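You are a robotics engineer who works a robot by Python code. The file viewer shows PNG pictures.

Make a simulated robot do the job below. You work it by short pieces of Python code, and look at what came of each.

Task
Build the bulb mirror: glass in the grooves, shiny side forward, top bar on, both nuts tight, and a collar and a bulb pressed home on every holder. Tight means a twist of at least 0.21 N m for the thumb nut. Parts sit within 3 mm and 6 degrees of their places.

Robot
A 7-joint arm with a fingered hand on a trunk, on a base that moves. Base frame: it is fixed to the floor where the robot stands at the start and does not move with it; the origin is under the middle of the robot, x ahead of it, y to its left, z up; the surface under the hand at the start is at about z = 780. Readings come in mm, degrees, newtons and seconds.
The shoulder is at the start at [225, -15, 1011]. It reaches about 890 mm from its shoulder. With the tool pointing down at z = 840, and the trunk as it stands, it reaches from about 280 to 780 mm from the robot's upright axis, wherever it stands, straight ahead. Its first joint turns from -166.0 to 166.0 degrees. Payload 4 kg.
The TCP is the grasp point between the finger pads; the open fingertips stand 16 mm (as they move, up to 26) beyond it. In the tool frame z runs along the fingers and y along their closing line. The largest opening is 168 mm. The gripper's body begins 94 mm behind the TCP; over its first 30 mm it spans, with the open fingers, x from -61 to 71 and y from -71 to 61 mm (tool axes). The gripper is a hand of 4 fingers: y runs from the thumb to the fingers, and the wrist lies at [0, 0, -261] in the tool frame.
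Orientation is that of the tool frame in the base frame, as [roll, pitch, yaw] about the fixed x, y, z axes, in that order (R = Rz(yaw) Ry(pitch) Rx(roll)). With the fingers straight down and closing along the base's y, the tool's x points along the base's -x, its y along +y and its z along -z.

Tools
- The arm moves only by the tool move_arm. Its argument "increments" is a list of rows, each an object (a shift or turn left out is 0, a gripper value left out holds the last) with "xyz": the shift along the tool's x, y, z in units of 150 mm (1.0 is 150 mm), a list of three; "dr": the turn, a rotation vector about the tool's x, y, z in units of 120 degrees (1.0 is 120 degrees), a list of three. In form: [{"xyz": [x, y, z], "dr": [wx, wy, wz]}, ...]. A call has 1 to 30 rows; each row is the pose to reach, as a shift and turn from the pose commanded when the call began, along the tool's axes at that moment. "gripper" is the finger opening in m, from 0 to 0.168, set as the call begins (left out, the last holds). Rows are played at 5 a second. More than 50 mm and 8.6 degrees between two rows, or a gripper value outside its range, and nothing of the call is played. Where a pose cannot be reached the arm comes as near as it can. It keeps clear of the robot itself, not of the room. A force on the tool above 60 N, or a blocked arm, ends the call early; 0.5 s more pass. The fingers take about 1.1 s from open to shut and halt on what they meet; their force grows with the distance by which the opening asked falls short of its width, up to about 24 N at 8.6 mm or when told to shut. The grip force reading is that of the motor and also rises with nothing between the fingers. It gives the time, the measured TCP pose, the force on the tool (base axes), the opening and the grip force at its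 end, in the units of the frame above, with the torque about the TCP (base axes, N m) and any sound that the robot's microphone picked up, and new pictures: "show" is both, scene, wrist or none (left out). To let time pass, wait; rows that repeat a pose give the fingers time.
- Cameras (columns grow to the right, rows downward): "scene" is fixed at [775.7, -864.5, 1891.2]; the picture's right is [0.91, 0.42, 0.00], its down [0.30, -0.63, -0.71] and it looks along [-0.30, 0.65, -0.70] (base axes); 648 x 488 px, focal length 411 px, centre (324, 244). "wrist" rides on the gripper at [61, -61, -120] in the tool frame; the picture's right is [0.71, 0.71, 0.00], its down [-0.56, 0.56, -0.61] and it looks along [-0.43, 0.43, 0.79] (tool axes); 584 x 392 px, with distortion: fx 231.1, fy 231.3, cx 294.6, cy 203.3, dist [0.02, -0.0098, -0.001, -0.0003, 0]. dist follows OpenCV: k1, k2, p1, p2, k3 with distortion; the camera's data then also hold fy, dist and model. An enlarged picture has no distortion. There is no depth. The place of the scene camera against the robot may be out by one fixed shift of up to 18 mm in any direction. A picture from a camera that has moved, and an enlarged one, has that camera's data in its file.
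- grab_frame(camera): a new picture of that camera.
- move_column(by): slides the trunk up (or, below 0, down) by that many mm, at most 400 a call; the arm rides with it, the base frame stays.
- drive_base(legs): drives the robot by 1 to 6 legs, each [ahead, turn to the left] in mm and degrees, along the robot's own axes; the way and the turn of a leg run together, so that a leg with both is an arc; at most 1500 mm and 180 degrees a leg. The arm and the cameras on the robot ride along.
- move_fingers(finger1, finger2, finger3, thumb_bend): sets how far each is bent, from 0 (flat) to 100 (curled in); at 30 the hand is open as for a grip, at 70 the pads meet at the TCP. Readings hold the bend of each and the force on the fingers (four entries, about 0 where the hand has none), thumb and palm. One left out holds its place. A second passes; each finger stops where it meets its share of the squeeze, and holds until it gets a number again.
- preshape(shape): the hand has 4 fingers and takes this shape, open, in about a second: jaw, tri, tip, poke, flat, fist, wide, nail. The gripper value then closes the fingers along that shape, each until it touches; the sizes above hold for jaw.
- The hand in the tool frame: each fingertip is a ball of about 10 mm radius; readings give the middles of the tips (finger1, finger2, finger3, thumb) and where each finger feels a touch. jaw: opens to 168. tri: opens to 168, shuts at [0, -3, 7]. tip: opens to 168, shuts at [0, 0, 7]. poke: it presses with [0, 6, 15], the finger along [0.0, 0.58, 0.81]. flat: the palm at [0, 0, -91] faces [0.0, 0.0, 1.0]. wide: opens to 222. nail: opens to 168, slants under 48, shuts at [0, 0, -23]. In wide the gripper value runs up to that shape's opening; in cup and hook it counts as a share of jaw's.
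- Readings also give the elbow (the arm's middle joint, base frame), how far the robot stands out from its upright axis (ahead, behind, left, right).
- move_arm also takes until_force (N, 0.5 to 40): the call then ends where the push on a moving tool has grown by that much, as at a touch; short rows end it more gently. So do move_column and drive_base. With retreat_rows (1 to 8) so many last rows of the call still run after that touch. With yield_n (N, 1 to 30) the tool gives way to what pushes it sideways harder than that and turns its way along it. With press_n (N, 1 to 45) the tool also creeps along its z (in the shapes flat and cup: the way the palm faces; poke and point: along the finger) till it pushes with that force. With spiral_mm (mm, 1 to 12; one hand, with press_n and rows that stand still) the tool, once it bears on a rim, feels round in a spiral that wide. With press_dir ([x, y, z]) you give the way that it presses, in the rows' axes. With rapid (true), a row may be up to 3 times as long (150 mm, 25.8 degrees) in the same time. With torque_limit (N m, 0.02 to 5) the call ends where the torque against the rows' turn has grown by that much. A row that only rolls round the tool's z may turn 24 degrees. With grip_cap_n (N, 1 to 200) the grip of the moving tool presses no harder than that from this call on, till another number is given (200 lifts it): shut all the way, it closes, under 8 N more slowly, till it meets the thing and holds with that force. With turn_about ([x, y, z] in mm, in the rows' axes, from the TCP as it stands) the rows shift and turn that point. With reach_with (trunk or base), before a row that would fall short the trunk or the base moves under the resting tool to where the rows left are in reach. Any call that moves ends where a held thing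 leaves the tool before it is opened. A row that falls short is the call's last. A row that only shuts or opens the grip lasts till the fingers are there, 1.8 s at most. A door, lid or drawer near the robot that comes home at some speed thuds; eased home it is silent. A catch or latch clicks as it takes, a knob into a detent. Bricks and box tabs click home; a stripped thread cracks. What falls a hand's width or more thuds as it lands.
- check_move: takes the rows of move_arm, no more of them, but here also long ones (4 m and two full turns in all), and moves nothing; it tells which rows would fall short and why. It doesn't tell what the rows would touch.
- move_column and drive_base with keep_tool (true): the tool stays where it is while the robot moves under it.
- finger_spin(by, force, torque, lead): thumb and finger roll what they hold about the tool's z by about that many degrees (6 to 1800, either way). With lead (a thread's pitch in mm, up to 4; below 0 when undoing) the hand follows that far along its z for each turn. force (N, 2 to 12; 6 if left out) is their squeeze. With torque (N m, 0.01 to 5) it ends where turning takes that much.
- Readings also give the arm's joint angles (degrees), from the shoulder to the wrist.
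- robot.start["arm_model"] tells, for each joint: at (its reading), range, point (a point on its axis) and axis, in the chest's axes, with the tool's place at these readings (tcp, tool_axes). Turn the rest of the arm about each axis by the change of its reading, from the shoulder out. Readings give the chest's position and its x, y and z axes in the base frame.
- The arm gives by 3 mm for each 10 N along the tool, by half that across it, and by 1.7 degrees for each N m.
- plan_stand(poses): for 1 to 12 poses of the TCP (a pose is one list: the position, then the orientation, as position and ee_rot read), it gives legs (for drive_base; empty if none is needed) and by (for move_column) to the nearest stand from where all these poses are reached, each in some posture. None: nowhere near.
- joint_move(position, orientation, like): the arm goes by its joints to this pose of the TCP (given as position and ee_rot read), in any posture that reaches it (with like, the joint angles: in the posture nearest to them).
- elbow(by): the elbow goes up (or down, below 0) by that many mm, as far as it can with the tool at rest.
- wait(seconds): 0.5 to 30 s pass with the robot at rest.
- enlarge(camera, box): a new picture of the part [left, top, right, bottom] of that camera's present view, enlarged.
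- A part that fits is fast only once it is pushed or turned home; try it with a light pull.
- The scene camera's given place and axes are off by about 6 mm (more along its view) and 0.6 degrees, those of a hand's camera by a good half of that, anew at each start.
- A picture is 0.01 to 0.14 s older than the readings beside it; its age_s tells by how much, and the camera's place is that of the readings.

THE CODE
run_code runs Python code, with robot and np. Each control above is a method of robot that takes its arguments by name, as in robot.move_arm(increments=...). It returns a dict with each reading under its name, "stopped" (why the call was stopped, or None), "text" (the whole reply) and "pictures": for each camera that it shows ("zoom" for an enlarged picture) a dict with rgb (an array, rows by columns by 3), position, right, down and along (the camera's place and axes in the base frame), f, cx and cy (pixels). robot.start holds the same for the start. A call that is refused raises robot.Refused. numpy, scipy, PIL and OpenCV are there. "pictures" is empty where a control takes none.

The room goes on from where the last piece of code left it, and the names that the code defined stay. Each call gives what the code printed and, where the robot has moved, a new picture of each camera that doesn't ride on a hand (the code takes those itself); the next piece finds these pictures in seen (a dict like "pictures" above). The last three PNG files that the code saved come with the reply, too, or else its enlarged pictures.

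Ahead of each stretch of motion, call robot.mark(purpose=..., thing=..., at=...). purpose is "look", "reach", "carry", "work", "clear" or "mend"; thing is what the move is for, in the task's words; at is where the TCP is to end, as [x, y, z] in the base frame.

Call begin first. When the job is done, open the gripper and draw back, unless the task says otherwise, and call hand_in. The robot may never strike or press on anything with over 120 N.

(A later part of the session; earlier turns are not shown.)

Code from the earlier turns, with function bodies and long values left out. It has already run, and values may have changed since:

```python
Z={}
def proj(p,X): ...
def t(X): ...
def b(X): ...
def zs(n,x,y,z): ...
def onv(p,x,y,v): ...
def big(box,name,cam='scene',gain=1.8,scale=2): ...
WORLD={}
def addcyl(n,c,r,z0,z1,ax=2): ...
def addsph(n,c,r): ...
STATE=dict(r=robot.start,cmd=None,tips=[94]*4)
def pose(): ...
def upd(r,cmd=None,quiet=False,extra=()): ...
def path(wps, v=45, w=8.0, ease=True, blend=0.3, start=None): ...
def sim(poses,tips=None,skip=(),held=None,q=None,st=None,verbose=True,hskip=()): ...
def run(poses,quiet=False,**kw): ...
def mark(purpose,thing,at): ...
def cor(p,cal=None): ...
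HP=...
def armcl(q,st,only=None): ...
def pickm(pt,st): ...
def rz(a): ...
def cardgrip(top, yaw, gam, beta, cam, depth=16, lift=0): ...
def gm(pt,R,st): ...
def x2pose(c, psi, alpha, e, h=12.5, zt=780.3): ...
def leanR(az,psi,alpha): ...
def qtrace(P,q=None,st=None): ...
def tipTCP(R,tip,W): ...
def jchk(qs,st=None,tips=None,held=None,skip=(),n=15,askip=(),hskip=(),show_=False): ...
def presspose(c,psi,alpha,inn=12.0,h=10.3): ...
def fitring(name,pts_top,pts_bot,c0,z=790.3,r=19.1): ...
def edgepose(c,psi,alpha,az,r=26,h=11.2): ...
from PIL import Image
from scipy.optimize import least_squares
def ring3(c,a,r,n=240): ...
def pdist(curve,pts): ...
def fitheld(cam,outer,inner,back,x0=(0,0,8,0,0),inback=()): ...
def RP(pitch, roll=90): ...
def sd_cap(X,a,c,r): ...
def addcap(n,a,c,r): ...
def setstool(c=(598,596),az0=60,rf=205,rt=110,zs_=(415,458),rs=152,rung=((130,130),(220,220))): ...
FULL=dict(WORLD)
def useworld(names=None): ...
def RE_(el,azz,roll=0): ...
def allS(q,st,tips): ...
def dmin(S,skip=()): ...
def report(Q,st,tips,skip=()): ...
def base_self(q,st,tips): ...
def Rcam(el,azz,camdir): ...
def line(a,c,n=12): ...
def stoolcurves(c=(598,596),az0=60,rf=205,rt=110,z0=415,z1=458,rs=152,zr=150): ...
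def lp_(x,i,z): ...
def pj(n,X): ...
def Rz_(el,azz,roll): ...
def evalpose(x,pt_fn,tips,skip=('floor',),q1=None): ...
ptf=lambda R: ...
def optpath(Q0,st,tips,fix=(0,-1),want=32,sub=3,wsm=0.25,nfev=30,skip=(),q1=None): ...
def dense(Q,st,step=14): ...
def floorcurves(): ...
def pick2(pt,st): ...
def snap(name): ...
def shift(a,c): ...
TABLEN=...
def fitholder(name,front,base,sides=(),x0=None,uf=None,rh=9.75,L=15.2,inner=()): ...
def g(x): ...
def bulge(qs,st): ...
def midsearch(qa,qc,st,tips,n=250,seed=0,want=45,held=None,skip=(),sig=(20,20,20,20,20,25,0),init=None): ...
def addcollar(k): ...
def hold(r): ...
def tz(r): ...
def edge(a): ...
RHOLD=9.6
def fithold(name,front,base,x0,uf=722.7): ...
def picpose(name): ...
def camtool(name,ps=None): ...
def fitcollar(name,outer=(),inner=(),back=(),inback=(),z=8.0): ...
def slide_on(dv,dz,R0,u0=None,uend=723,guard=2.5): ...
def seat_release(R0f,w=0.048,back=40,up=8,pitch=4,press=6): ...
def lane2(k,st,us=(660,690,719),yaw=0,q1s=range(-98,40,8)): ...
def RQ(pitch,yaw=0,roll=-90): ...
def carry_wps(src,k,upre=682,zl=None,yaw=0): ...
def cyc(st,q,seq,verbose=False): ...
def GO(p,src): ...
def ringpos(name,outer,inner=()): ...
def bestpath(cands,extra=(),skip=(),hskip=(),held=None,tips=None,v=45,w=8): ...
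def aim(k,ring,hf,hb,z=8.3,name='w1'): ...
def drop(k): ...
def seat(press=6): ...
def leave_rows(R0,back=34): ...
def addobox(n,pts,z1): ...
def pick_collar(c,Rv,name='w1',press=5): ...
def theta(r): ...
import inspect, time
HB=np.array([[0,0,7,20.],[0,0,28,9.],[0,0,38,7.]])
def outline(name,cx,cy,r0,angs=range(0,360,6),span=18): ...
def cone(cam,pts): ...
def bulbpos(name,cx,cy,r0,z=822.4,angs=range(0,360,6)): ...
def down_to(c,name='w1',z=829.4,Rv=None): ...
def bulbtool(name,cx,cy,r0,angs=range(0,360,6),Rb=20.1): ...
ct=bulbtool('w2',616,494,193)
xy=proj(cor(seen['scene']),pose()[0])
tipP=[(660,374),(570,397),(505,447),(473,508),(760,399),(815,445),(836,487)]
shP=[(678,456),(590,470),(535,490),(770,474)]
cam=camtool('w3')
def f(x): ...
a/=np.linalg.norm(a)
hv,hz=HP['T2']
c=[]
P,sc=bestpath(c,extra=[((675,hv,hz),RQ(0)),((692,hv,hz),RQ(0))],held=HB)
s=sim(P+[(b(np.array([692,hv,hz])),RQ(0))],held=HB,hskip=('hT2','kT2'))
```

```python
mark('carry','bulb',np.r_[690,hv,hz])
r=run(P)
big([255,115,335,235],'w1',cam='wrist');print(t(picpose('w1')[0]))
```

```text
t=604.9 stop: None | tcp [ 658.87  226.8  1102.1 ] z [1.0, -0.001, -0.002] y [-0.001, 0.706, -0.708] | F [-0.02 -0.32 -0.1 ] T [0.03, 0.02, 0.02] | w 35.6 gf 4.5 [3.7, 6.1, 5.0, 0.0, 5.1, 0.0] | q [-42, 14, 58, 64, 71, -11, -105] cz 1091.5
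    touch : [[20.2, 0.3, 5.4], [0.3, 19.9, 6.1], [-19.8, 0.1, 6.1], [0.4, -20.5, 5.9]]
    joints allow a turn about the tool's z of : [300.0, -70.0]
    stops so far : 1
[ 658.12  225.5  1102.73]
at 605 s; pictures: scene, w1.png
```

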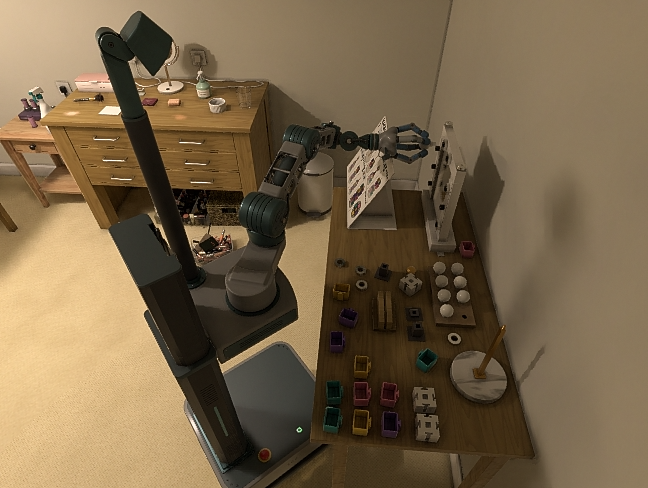

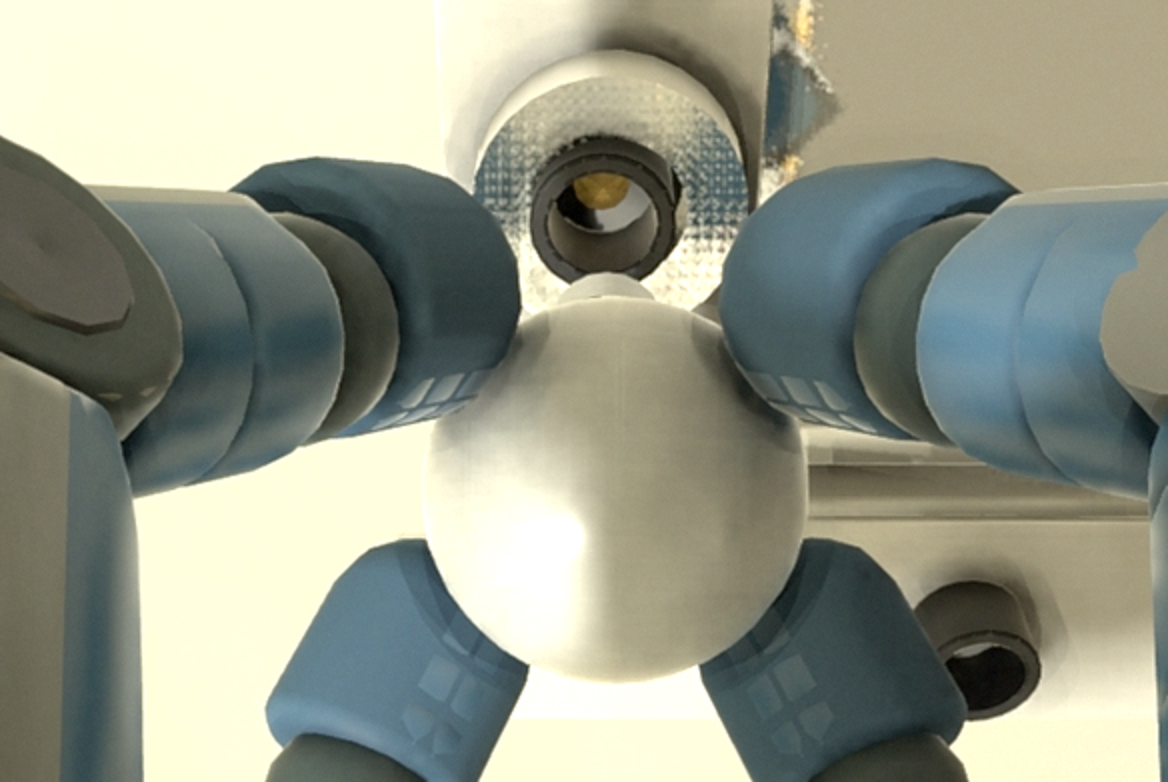

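```python
big([275,130,315,170],'w3',cam='wrist',gain=1.6)
ct=bulbtool('w1',616,492,192)
```

```text
bulb in tool [-0.    0.35  7.06] inliers 33 60
at 605 s; pictures: w3.png
```

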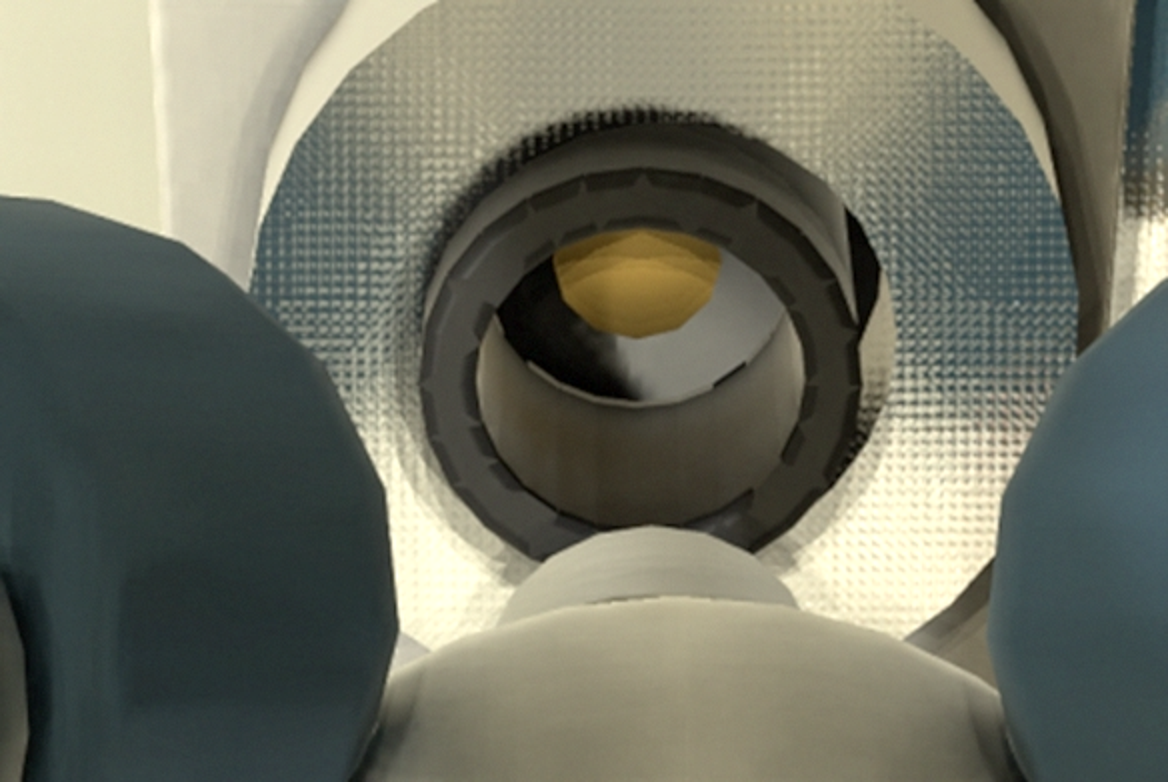

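```python
print(RHOLD)
def fitmouth(name,outer,inner,x0,uf=722.7,free=False):
    c=cor(Z[name])
    def f(x):
        cf=np.array([x[4] if free else uf,x[0],x[1]])
        return (pdist(proj(c,b(ring3(cf+[0.6,0,0],(1,0,0),x[2]))),outer) if len(outer) else [])+(pdist(proj(c,b(ring3(cf+[0.6,0,0],(1,0,0),x[3]))),inner) if len(inner) else [])+[0.01*(x[4]-uf),0.01*(x[2]-9.6),0.01*(x[3]-7)]
    s=least_squares(f,[x0[0],x0[1],9.6,7.1,uf]);return s.x,np.round(s.fun[:-3],1)
def fittip(name,ct,tipP,L=35.5,rb=6.7):
    cam=camtool(name)
    def f(x):
        a=np.array([x[0],x[1],1.]);a/=np.linalg.norm(a);return pdist(proj(cam,ring3(ct+a*L,a,rb)),tipP)
    s=least_squares(f,[0,0],x_scale=[.02,.02]);a=np.array([s.x[0],s.x[1],1]);a/=np.linalg.norm(a);return ct+a*L,np.round(np.degrees(s.x),1),np.round(s.fun,1)
mo=[(640,168),(422,385),(860,385),(480,238),(805,242),(455,485),(832,487)];mi=[(478,380),(803,380),(640,228),(530,493),(750,490)]
tp=[(652,527),(580,543),(525,583),(502,622),(725,543),(775,580),(798,607)]
h,res=fitmouth('w3',mo,mi,HP['T2']);print(h,res)
p_,R_=picpose('w3');print(t(p_))
for L in (35.5,37.5,39.5):
    tip,an,res=fittip('w3',ct,tp,L);tt=t(p_+R_@tip);print(L,tip,an,res,'need',h[:2]-tt[1:])
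xy=proj(cor(seen['scene']),pose()[0]+pose()[1]@[0,0,35]);print(xy)
big([int(xy[0])-30,int(xy[1])-20,int(xy[0])+30,int(xy[1])+25],'s1',gain=2.0)
```

```text
9.6
[ 222.86 1103.14    9.79    7.22  722.7 ] [-3.3  1.2  1.5  0.2  2.7  1.9 -4.5 -0.5  0.8 -0.1 -1.4  1.2]
[ 658.12  225.5  1102.73]
35.5 [ 0.05 -0.39 42.55] [ 0.1 -1.2] [-1.7 -1.1 -0.1  2.6 -0.1  2.3  0.2] need [-2.44  0.25]
37.5 [-0.67  0.37 44.55] [-1.  0.] [-0.7 -0.5 -0.6  1.3  0.3  1.7 -1. ] need [-3.49  0.29]
39.5 [-1.38  1.11 46.52] [-2.   1.1] [ 0.2  0.  -1.   0.1  0.7  1.2 -2.1] need [-4.51  0.32]
[433.47 143.87]
at 605 s; pictures: s1.png
```

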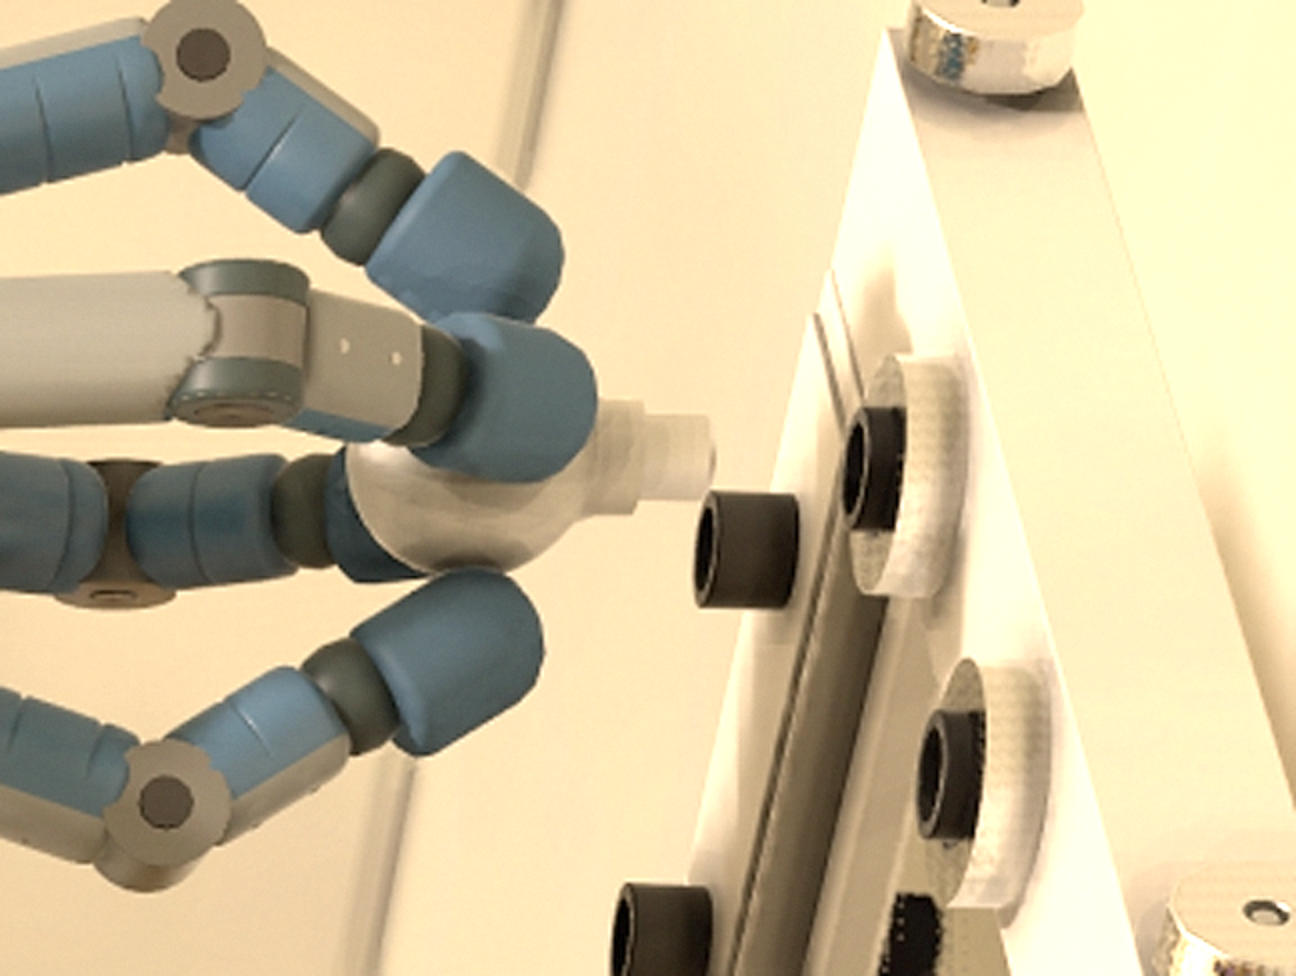

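```python
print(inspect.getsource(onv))
c=cor(Z['s1']);print(c['f'])
for n,p in [('shoulder',(640,457)),('tip',(706,457)),('mouth',(859,468)),('collarfront',(884,475)),('sphere',(473,450))]:
    print(n,onv('s1',*p,224) if True else None)
```

```text
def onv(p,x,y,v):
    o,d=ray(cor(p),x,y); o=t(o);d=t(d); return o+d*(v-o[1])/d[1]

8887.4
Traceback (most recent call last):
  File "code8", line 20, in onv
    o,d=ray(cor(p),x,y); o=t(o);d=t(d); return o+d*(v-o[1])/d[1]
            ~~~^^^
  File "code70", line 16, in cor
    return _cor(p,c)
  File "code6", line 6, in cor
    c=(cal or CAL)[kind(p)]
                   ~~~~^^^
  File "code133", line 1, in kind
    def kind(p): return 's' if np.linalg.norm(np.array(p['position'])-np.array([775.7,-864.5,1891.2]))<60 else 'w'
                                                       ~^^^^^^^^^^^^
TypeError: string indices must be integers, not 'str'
at 605 s; pictures: none, as the robot has not moved
```

```python
for n,p in [('shoulder',(640,457)),('tip',(706,457)),('mouth',(859,468)),('collarfront',(884,475)),('sphere',(473,450)),('necktop',(640,400)),('neckbot',(637,514))]:
    print(n,onv(Z['s1'],*p,224))
im=Image.fromarray(Z['s1']['rgb']).crop((560,330,1000,630)).resize((1320,900),Image.BICUBIC);im.save('c.png')
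```

```text
shoulder [ 690.35  224.   1102.79]
tip [ 700.87  224.   1103.18]
mouth [ 725.59  224.   1102.08]
collarfront [ 729.81  224.   1100.95]
sphere [ 663.48  224.   1103.07]
necktop [ 688.5   224.   1113.14]
neckbot [ 691.74  224.   1092.31]
at 605 s; pictures: c.png
```

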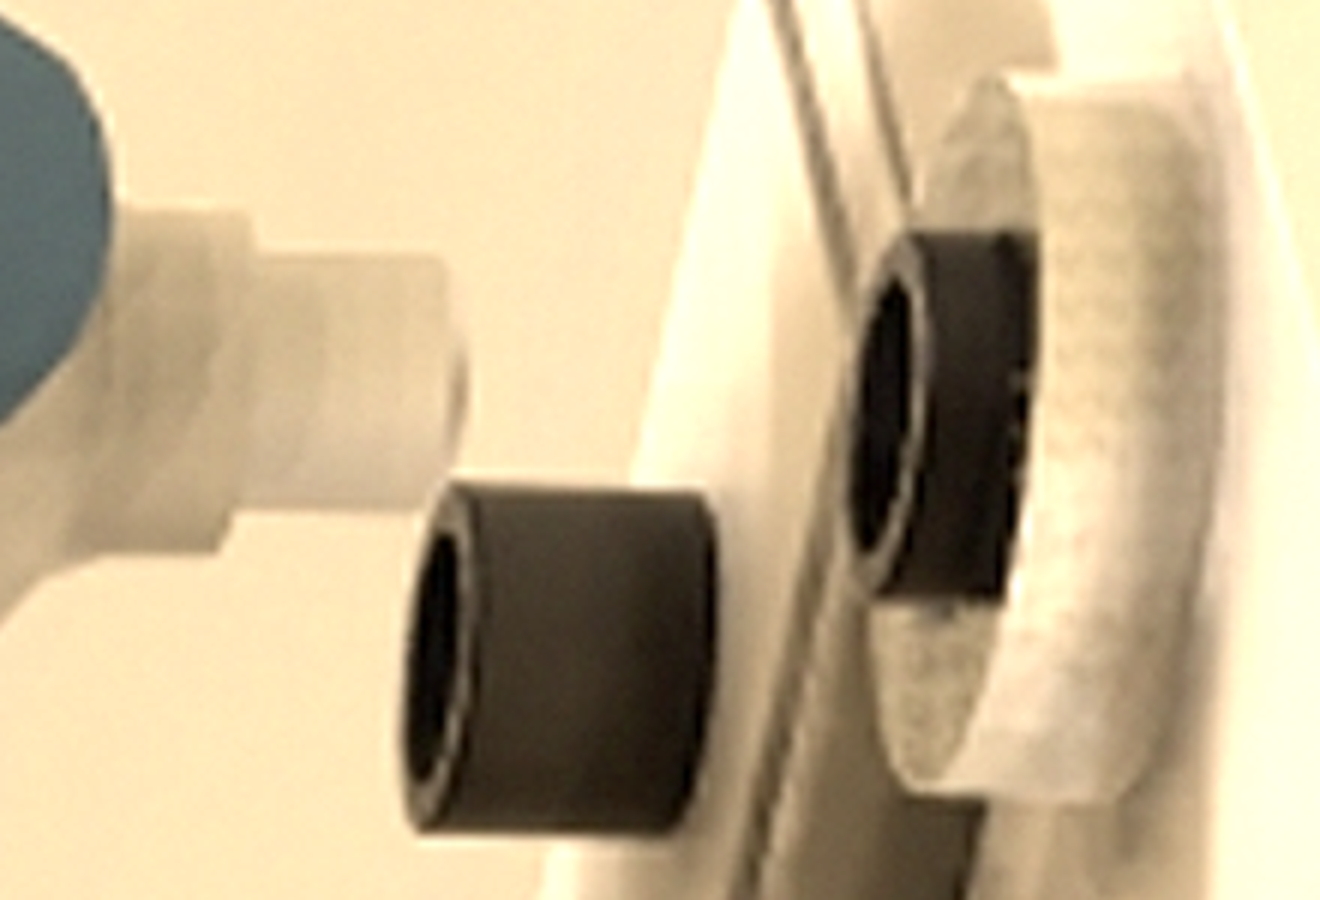

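```python
p0=t(pose()[0]);R0=RQ(0);tg=p0+[0,-1.7,0.3]
r=run([(b(tg+[du,0,0]),R0) for du in (7,15,19,21)],until_force=2.5)
big([275,135,315,175],'w3',cam='wrist',gain=1.6);print(t(picpose('w3')[0]))
big([403,123,463,168],'s1',gain=2.0)
```

```text
t=606.4 stop: None | tcp [ 679.92  224.32 1103.  ] z [1.0, -0.001, -0.002] y [-0.001, 0.706, -0.708] | F [-0.11 -0.82 -0.1 ] T [0.01, -0.02, -0.04] | w 35.6 gf 4.9 [3.4, 6.0, 4.0, 0.0, 5.3, 0.1] | q [-40, 13, 60, 61, 70, -11, -107] cz 1091.5
    touch : [[20.6, -0.2, 5.4], [0.3, 20.3, 6.3], [-20.3, 0.2, 6.3], [-0.3, -20.3, 6.4]]
    joints allow a turn about the tool's z of : [300.0, -60.0]
    stops so far : 1
[ 678.89  224.22 1103.86]
at 606 s; pictures: scene, w3.png, s1.png
```

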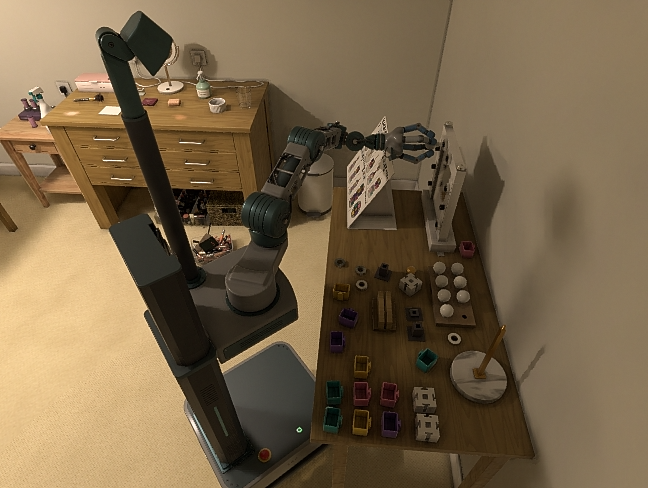

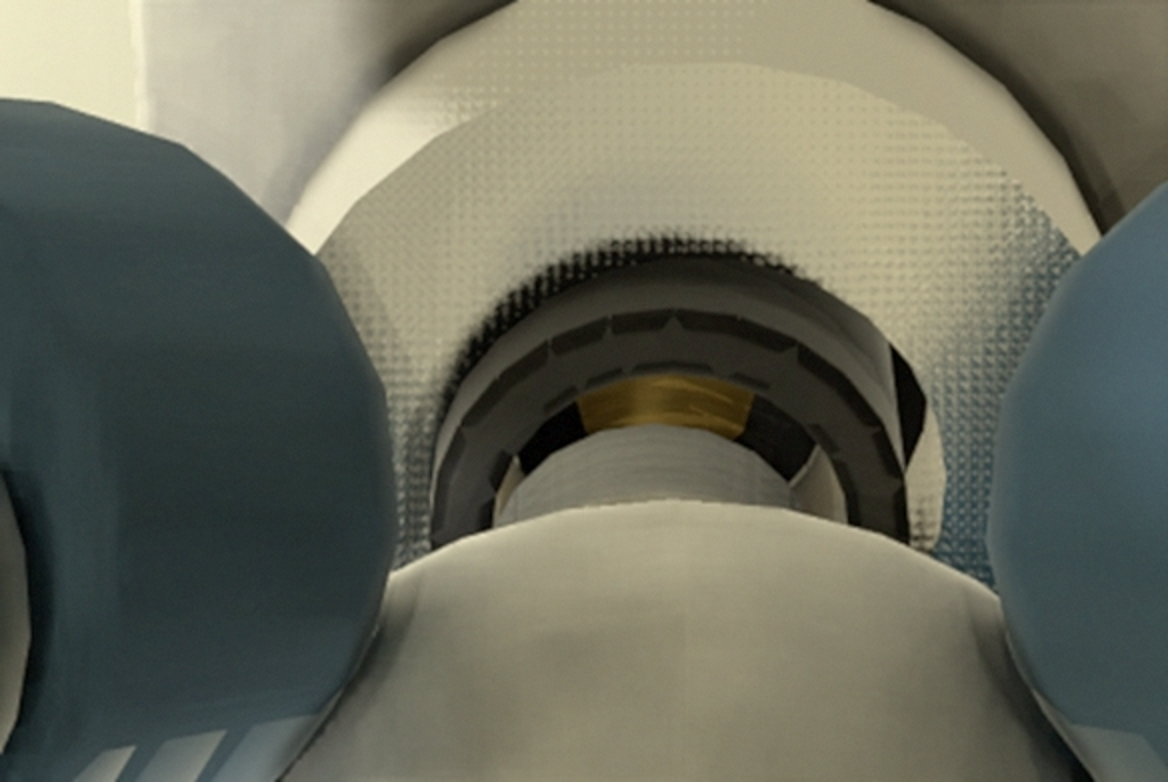

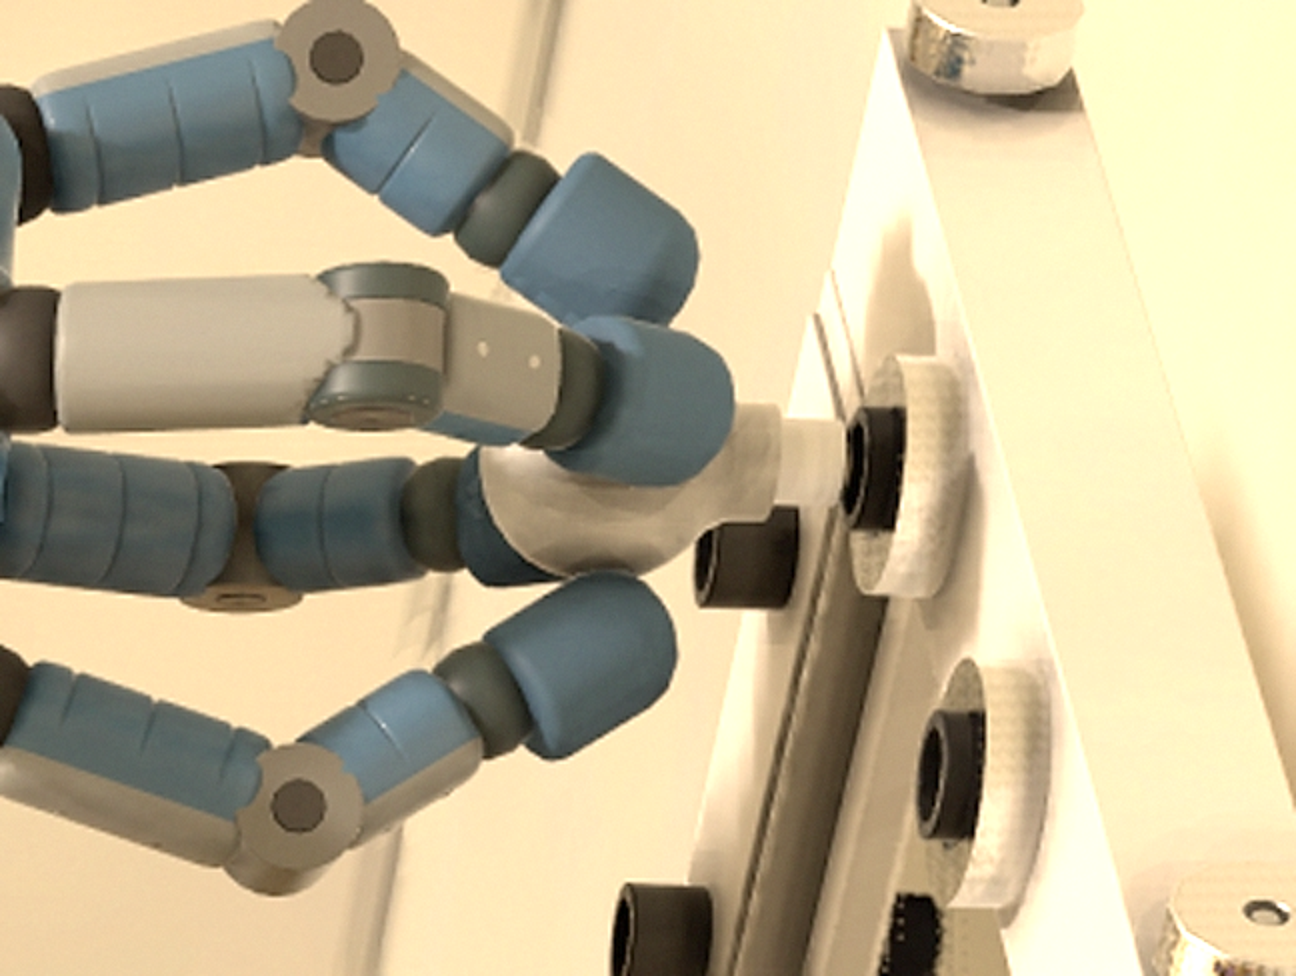

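```python
p0=t(pose()[0]);tg=p0+[0,-0.3,-0.7]
mark('work','bulb',np.r_[692,tg[1:]])
r=run([(b(tg+[du,0,0]),R0) for du in (0.5,2,4,6,8,10,12,14,16)],until_force=4)
big([403,123,463,168],'s1',gain=2.0)
```

```text
t=608.7 stop: None | tcp [ 694.48  224.71 1104.8 ] z [1.0, 0.001, 0.002] y [0.001, 0.711, -0.703] | F [-1.8  0.6 -2.4] T [0.01, 0.04, -0.02] | w 36.2 gf 7.0 [4.7, 6.9, 5.0, 0.1, 6.0, 0.0] | q [-38, 12, 61, 58, 68, -12, -108] cz 1091.5
    touch : [[20.9, 0.5, 5.5], [-0.6, 19.5, 5.9], [-19.1, -0.3, 5.6], [0.4, -20.2, 5.7]]
    joints allow a turn about the tool's z of : [300.0, -60.0]
    stops so far : 1
at 609 s; pictures: scene, s1.png
```

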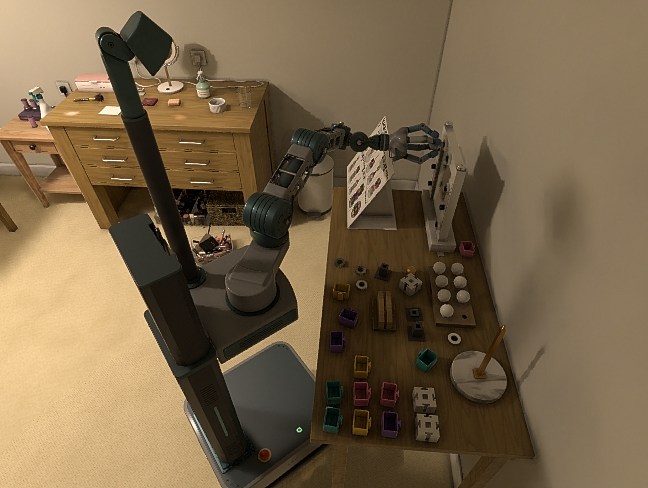

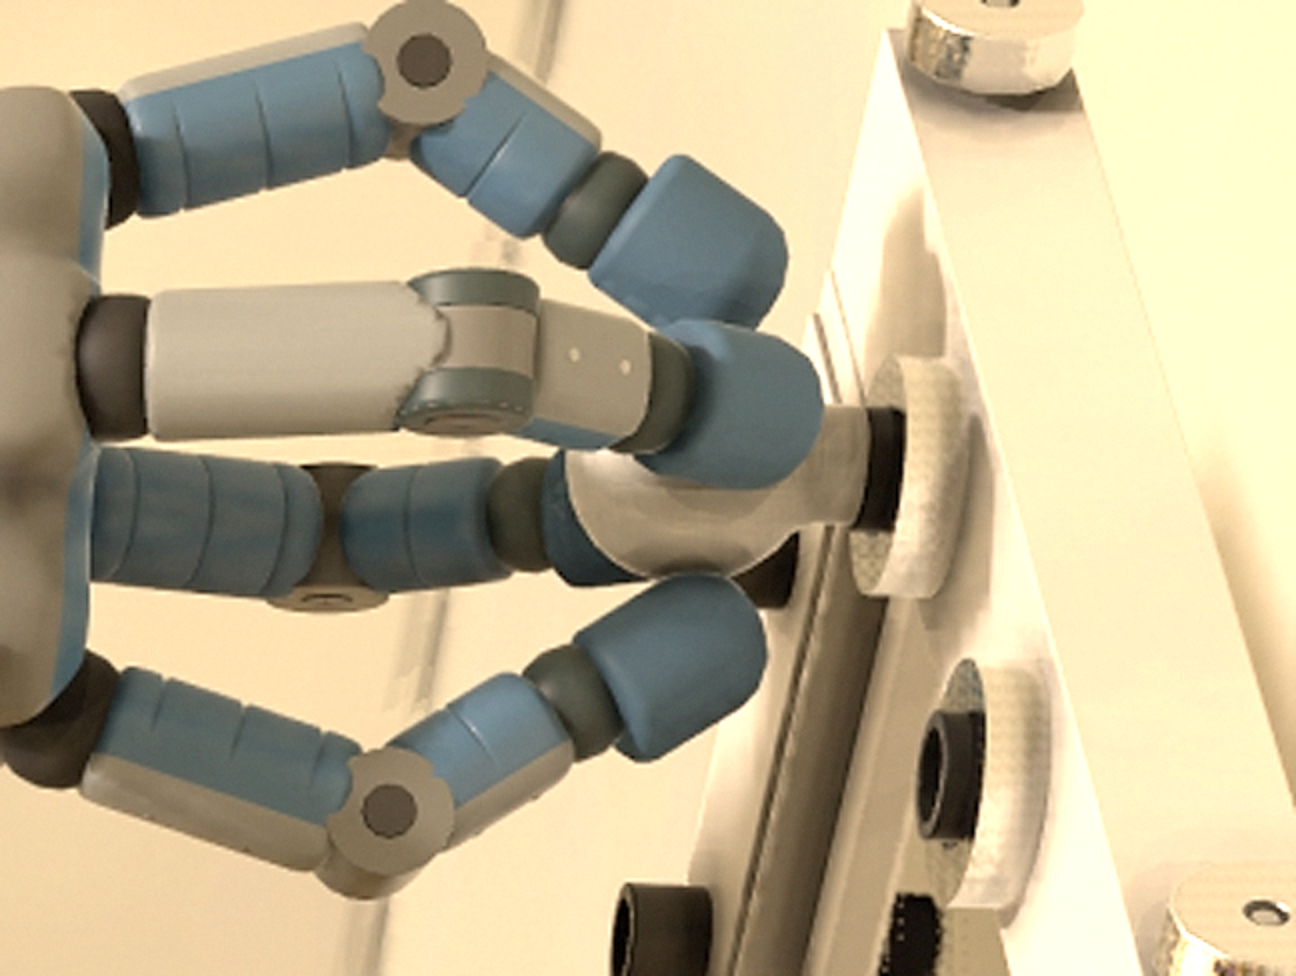

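```python
r=upd(robot.move_arm(increments=[dict(xyz=[0,0,0])]*4,press_n=10,grip_cap_n=11));print(r['text'][:900])
big([403,123,463,168],'s1',gain=2.0)
```

```text
t=610.0 stop: None | tcp [ 695.54  224.94 1104.4 ] z [1.0, 0.002, 0.0] y [-0.001, 0.71, -0.705] | F [-10.8  -2.3  -4.1] T [0.01, 0.1, -0.01] | w 37.8 gf 10.3 [10.4, 12.0, 10.1, 0.1, 11.5, 0.0] | q [-38, 12, 61, 58, 68, -11, -108] cz 1091.3
    mean force : [-7.11, -5.23, -3.34]
    touch : [[20.2, -0.3, 5.9], [0.0, 20.5, 6.4], [-20.6, 0.0, 5.6], [0.1, -20.3, 4.4]]
    joints allow a turn about the tool's z of : [300.0, -60.0]
    heard : snap
    stops so far : 1
clock: 610.0
position: [564.7, 464.2, 1104.4]
ee_rot: [-90.0, 45.2, -68.4]
wrist_force: [-9.2, -6.1, -4.1]
mean force: [-7.11, -5.23, -3.34]
wrist_torque: [-0.03, 0.1, -0.01]
width: 37.8
gripper_force: 10.3
shape: jaw
bend: [62.0, 62.0, 62.0, 61.0]
finger forces: [10.4, 12.0, 10.1, 0.1, 11.5, 0.0]
fingertips: [[26.7, 0.9, 5.9], [0.1, 26.0, 6.4], [-25.4, -0.4, 6.1], [-0.1, -26.6, 6.2]]
touch: [[20.2, -0.3, 5.9], [0.0, 20.5, 6.4], [-20.6, 0.0, 5.6], [0.1, -20.3, 4.4]]
joint angles: [-37.8, 12.2, 61.2, 57.5, 68.2, -11.4, -108.3]
elbow: [241.5, 144.1, 1184.4]
joints allow a turn about the tool's z of: [300.0, -60.0]
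trunk travel left (down, up): [-575.0, 15.0]
robot x, y, heading: [226.7, -317.1, 61.4]
stands out: [881.0, 261.0, 354.0, 267.0]
chest position: [226.6, -319.7, 1091.3]
chest axes: [[0.4754, 0.8798, 0.0007], [-0.8798, 0.4754, -0.0007], [-0.001, -0.0002, 1.0]]
heard: snap
stops so
at 610 s; pictures: scene, s1.png
```

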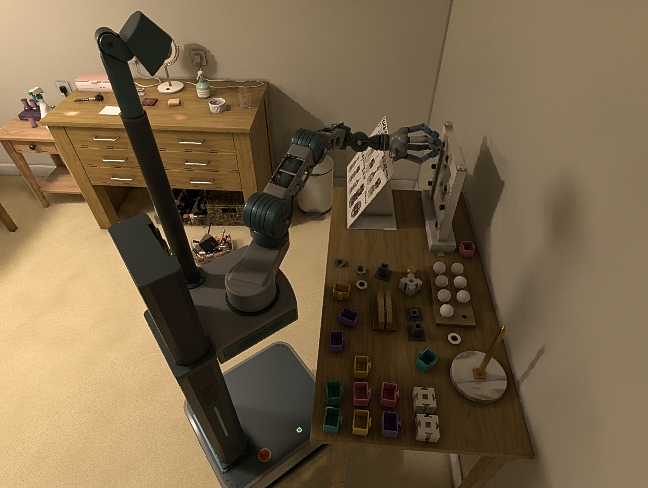

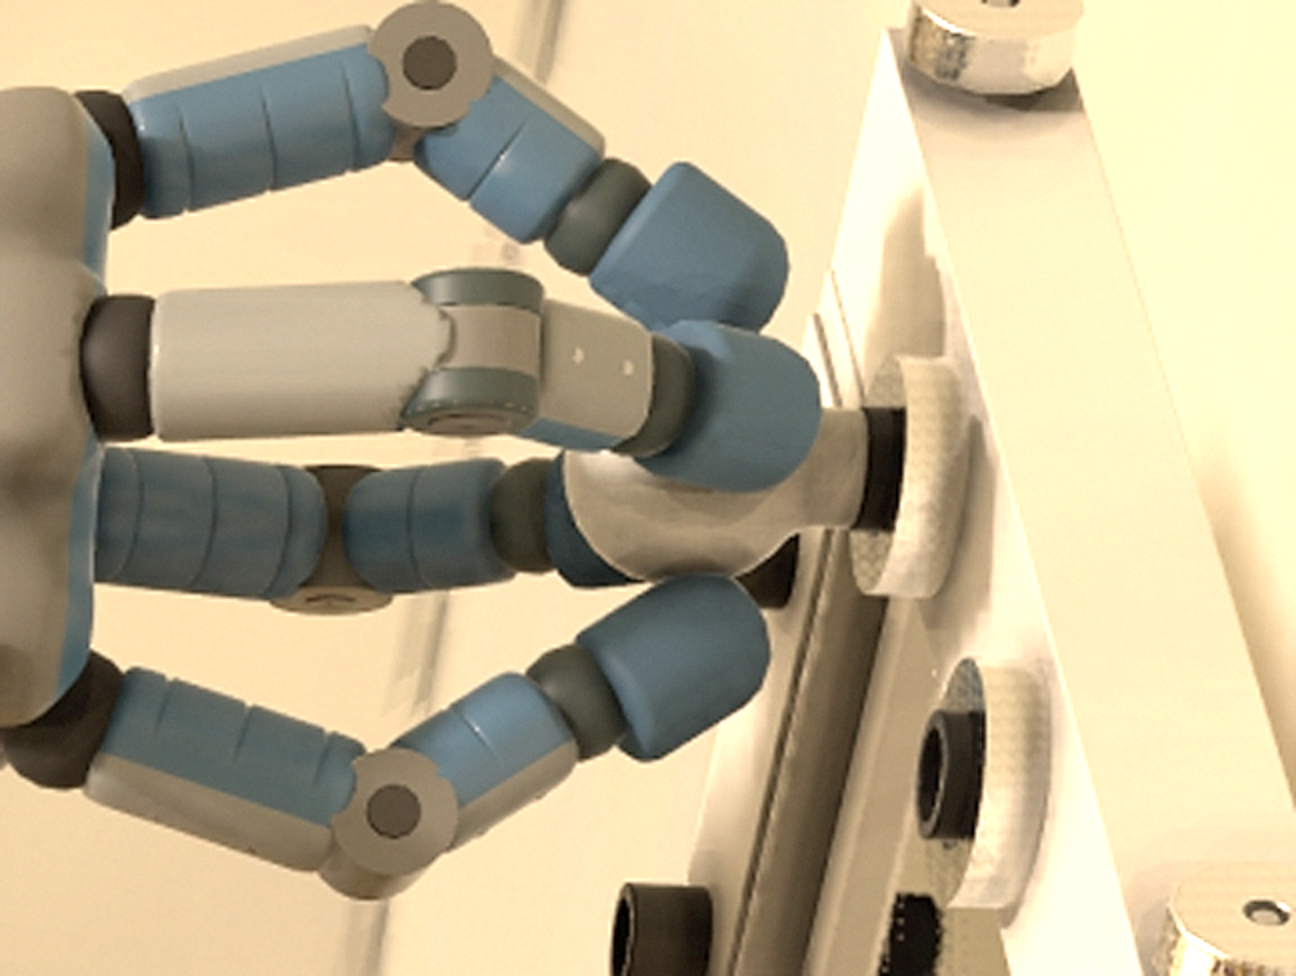

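```python
import linecache,re
ks=sorted([k for k in linecache.cache if re.match(r'code\d+$',k)],key=lambda k:int(k[4:]))
print(len(ks),ks[-1])
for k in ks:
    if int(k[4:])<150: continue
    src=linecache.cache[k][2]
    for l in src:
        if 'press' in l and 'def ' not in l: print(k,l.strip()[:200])
big([340,110,400,235],'s1',gain=1.3)
```

```text
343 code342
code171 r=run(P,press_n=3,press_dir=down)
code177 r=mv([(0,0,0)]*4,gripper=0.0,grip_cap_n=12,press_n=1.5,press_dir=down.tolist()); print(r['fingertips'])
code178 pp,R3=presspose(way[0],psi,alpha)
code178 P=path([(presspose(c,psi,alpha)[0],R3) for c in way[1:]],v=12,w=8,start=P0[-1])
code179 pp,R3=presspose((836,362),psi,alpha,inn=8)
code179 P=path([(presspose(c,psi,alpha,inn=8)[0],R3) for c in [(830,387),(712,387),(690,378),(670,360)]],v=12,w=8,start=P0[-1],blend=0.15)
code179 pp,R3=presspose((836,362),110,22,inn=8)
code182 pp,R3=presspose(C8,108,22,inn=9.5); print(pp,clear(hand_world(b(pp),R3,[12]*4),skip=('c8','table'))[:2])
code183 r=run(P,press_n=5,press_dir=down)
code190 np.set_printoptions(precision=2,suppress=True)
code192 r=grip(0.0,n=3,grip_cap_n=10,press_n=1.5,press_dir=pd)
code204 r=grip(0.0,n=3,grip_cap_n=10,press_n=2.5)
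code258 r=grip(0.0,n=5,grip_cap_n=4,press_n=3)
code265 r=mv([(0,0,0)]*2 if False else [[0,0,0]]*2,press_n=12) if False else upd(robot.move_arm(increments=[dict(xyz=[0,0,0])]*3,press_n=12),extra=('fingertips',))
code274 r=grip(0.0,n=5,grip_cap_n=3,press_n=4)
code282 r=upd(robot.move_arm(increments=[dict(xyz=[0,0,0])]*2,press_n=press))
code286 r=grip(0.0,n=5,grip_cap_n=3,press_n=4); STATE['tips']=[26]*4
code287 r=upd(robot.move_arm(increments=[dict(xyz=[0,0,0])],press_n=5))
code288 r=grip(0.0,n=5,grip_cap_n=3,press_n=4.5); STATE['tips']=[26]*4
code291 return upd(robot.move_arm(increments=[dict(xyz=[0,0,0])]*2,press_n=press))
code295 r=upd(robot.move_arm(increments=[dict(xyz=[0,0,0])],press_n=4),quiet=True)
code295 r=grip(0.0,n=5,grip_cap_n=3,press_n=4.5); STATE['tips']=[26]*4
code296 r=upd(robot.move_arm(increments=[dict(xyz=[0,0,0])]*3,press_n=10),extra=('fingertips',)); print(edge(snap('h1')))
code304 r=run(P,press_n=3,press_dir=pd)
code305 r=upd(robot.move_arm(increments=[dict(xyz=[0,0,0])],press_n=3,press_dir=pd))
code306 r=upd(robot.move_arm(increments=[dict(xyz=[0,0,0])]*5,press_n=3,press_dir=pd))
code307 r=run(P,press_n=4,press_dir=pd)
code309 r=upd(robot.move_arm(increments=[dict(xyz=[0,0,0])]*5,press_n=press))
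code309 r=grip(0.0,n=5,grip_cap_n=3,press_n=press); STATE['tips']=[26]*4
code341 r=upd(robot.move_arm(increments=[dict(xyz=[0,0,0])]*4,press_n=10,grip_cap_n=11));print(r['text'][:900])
at 610 s; pictures: s1.png
```

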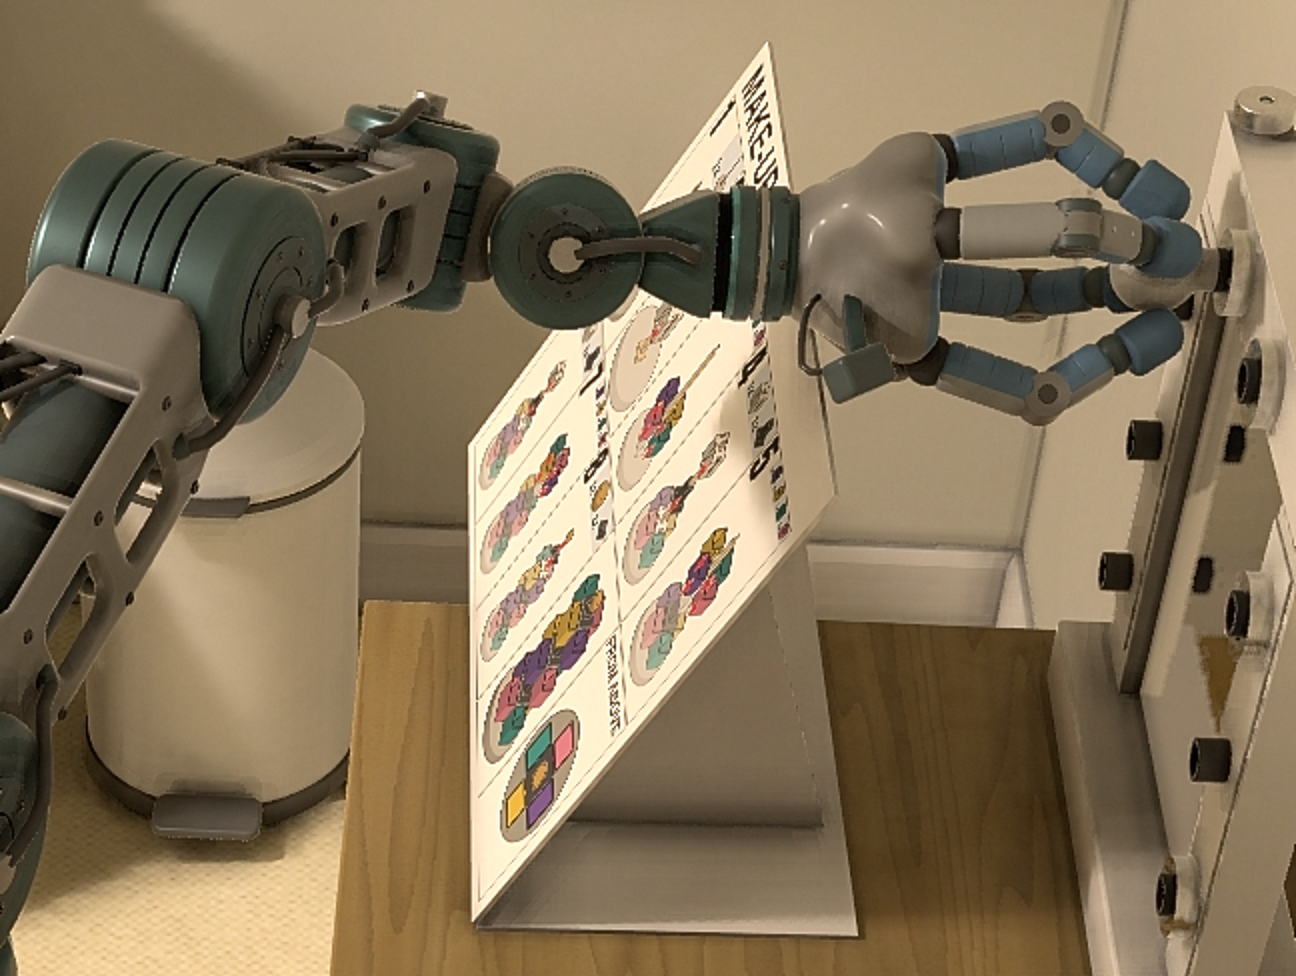

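```python
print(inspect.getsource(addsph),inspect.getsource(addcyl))
def addbulb(k):
    addsph('B'+k,(699.5,HP[k][0],HP[k][1]),20.5); FULL['B'+k]=WORLD['B'+k]; TABLEN.append('B'+k)
addbulb('T2')
p0=t(pose()[0]);c5=np.array([742.7,-362])
lv=[(b(p0+[du,0,0]),RQ(0)) for du in (-1.5,-4,-14)]
c=[]
for w1 in [((662,p0[1],p0[2]+3),RQ(2)),((660,p0[1]-3,p0[2]+4),RQ(3))]:
  for w2 in [((648,p0[1]-40,1122),RQ(8)),((650,p0[1]-50,1128),RQ(10))]:
    for w3 in [((645,60,1125),RQ(22)),((645,70,1135),RQ(25))]:
      for w4 in [((670,-110,1040),RQ(55)),((680,-140,1020),RQ(65))]:
        c.append([w1,w2,w3,w4,((735,-345,900),RQ(88)),((*c5,836),RQ(90))])
STATE['tips']=[34]*4
out=[]
for W_ in c:
    P=path(W_,start=lv[-1]);s=sim(lv+P,verbose=False);s2=sim(P[1:],q=qtrace(lv+P[:1])[0][-1],verbose=False);out.append((s2['hand'],s['arm'],s['margin'],len(P),np.round(s['q']).astype(int).tolist()))
for i,o in enumerate(out):print(i,o)
```

```text
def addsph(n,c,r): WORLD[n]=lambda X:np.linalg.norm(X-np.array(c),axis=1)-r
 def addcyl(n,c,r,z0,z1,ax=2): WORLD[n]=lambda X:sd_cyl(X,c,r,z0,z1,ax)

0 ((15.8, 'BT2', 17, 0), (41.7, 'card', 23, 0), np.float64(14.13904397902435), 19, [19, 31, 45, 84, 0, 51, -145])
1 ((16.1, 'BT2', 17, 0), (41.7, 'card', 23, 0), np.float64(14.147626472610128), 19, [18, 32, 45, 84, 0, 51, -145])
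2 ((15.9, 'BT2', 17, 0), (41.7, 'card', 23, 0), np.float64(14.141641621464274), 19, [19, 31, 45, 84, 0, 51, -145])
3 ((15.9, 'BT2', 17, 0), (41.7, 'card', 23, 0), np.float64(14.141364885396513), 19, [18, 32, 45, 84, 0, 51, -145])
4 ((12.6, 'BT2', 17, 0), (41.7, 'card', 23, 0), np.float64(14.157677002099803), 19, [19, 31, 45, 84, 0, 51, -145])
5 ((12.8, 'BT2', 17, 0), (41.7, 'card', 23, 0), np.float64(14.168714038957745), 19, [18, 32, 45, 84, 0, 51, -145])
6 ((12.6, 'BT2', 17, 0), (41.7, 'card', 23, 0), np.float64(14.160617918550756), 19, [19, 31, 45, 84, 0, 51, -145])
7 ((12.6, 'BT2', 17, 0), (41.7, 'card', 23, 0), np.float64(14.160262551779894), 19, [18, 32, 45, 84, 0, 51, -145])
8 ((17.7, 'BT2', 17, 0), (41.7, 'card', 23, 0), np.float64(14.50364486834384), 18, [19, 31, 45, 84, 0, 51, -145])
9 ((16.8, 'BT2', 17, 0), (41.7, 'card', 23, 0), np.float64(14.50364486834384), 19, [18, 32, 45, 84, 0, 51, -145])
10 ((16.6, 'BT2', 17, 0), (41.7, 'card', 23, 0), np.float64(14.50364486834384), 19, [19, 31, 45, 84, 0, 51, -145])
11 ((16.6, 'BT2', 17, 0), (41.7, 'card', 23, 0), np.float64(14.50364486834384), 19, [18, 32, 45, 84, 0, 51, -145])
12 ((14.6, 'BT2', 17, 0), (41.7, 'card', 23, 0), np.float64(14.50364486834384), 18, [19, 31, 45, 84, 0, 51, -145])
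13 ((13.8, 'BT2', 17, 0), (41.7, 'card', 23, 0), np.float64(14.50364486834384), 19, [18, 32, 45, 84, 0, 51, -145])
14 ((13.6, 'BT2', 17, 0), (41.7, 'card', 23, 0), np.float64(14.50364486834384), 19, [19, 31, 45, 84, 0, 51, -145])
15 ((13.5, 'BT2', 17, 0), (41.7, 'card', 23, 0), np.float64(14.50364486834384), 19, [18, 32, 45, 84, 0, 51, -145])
at 610 s; pictures: none, as the robot has not moved
```

```python
P=path(c[8],start=lv[-1]);sim(lv+P)
mark('clear','bulb',np.r_[660,p0[1],p0[2]+4])
r=run(lv+P[:2],gripper=0.048,quiet=True);print(r['stopped'],r.get('heard'))
mark('reach','collar',np.r_[c5,798])
r=run(P[2:])
big([220,90,380,250],'w1',cam='wrist');print(t(picpose('w1')[0]))
```

```text
sim rows 21 err 0.0002 margin 15 arm (41.7, 'card', 23, 0) hand (3.9, 'BT2', 37, 0) held  q [19, 31, 45, 84, 0, 51, -145]
None None
t=615.2 stop: None | tcp [ 740.56 -363.08  836.6 ] z [0.002, 0.002, -1.0] y [-0.703, 0.711, -0.0] | F [-0.26 -0.11 -0.3 ] T [0.01, -0.02, -0.02] | w 47.2 gf 0.0 [0.0, 0.1, 0.0, 0.0, 0.0, 0.0] | q [20, 30, 44, 86, 0, 50, -144] cz 1091.2
    joints allow a turn about the tool's z of : [320.0, -30.0]
    stops so far : 1
[ 739.07 -365.39  837.42]
at 615 s; pictures: scene, w1.png
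```

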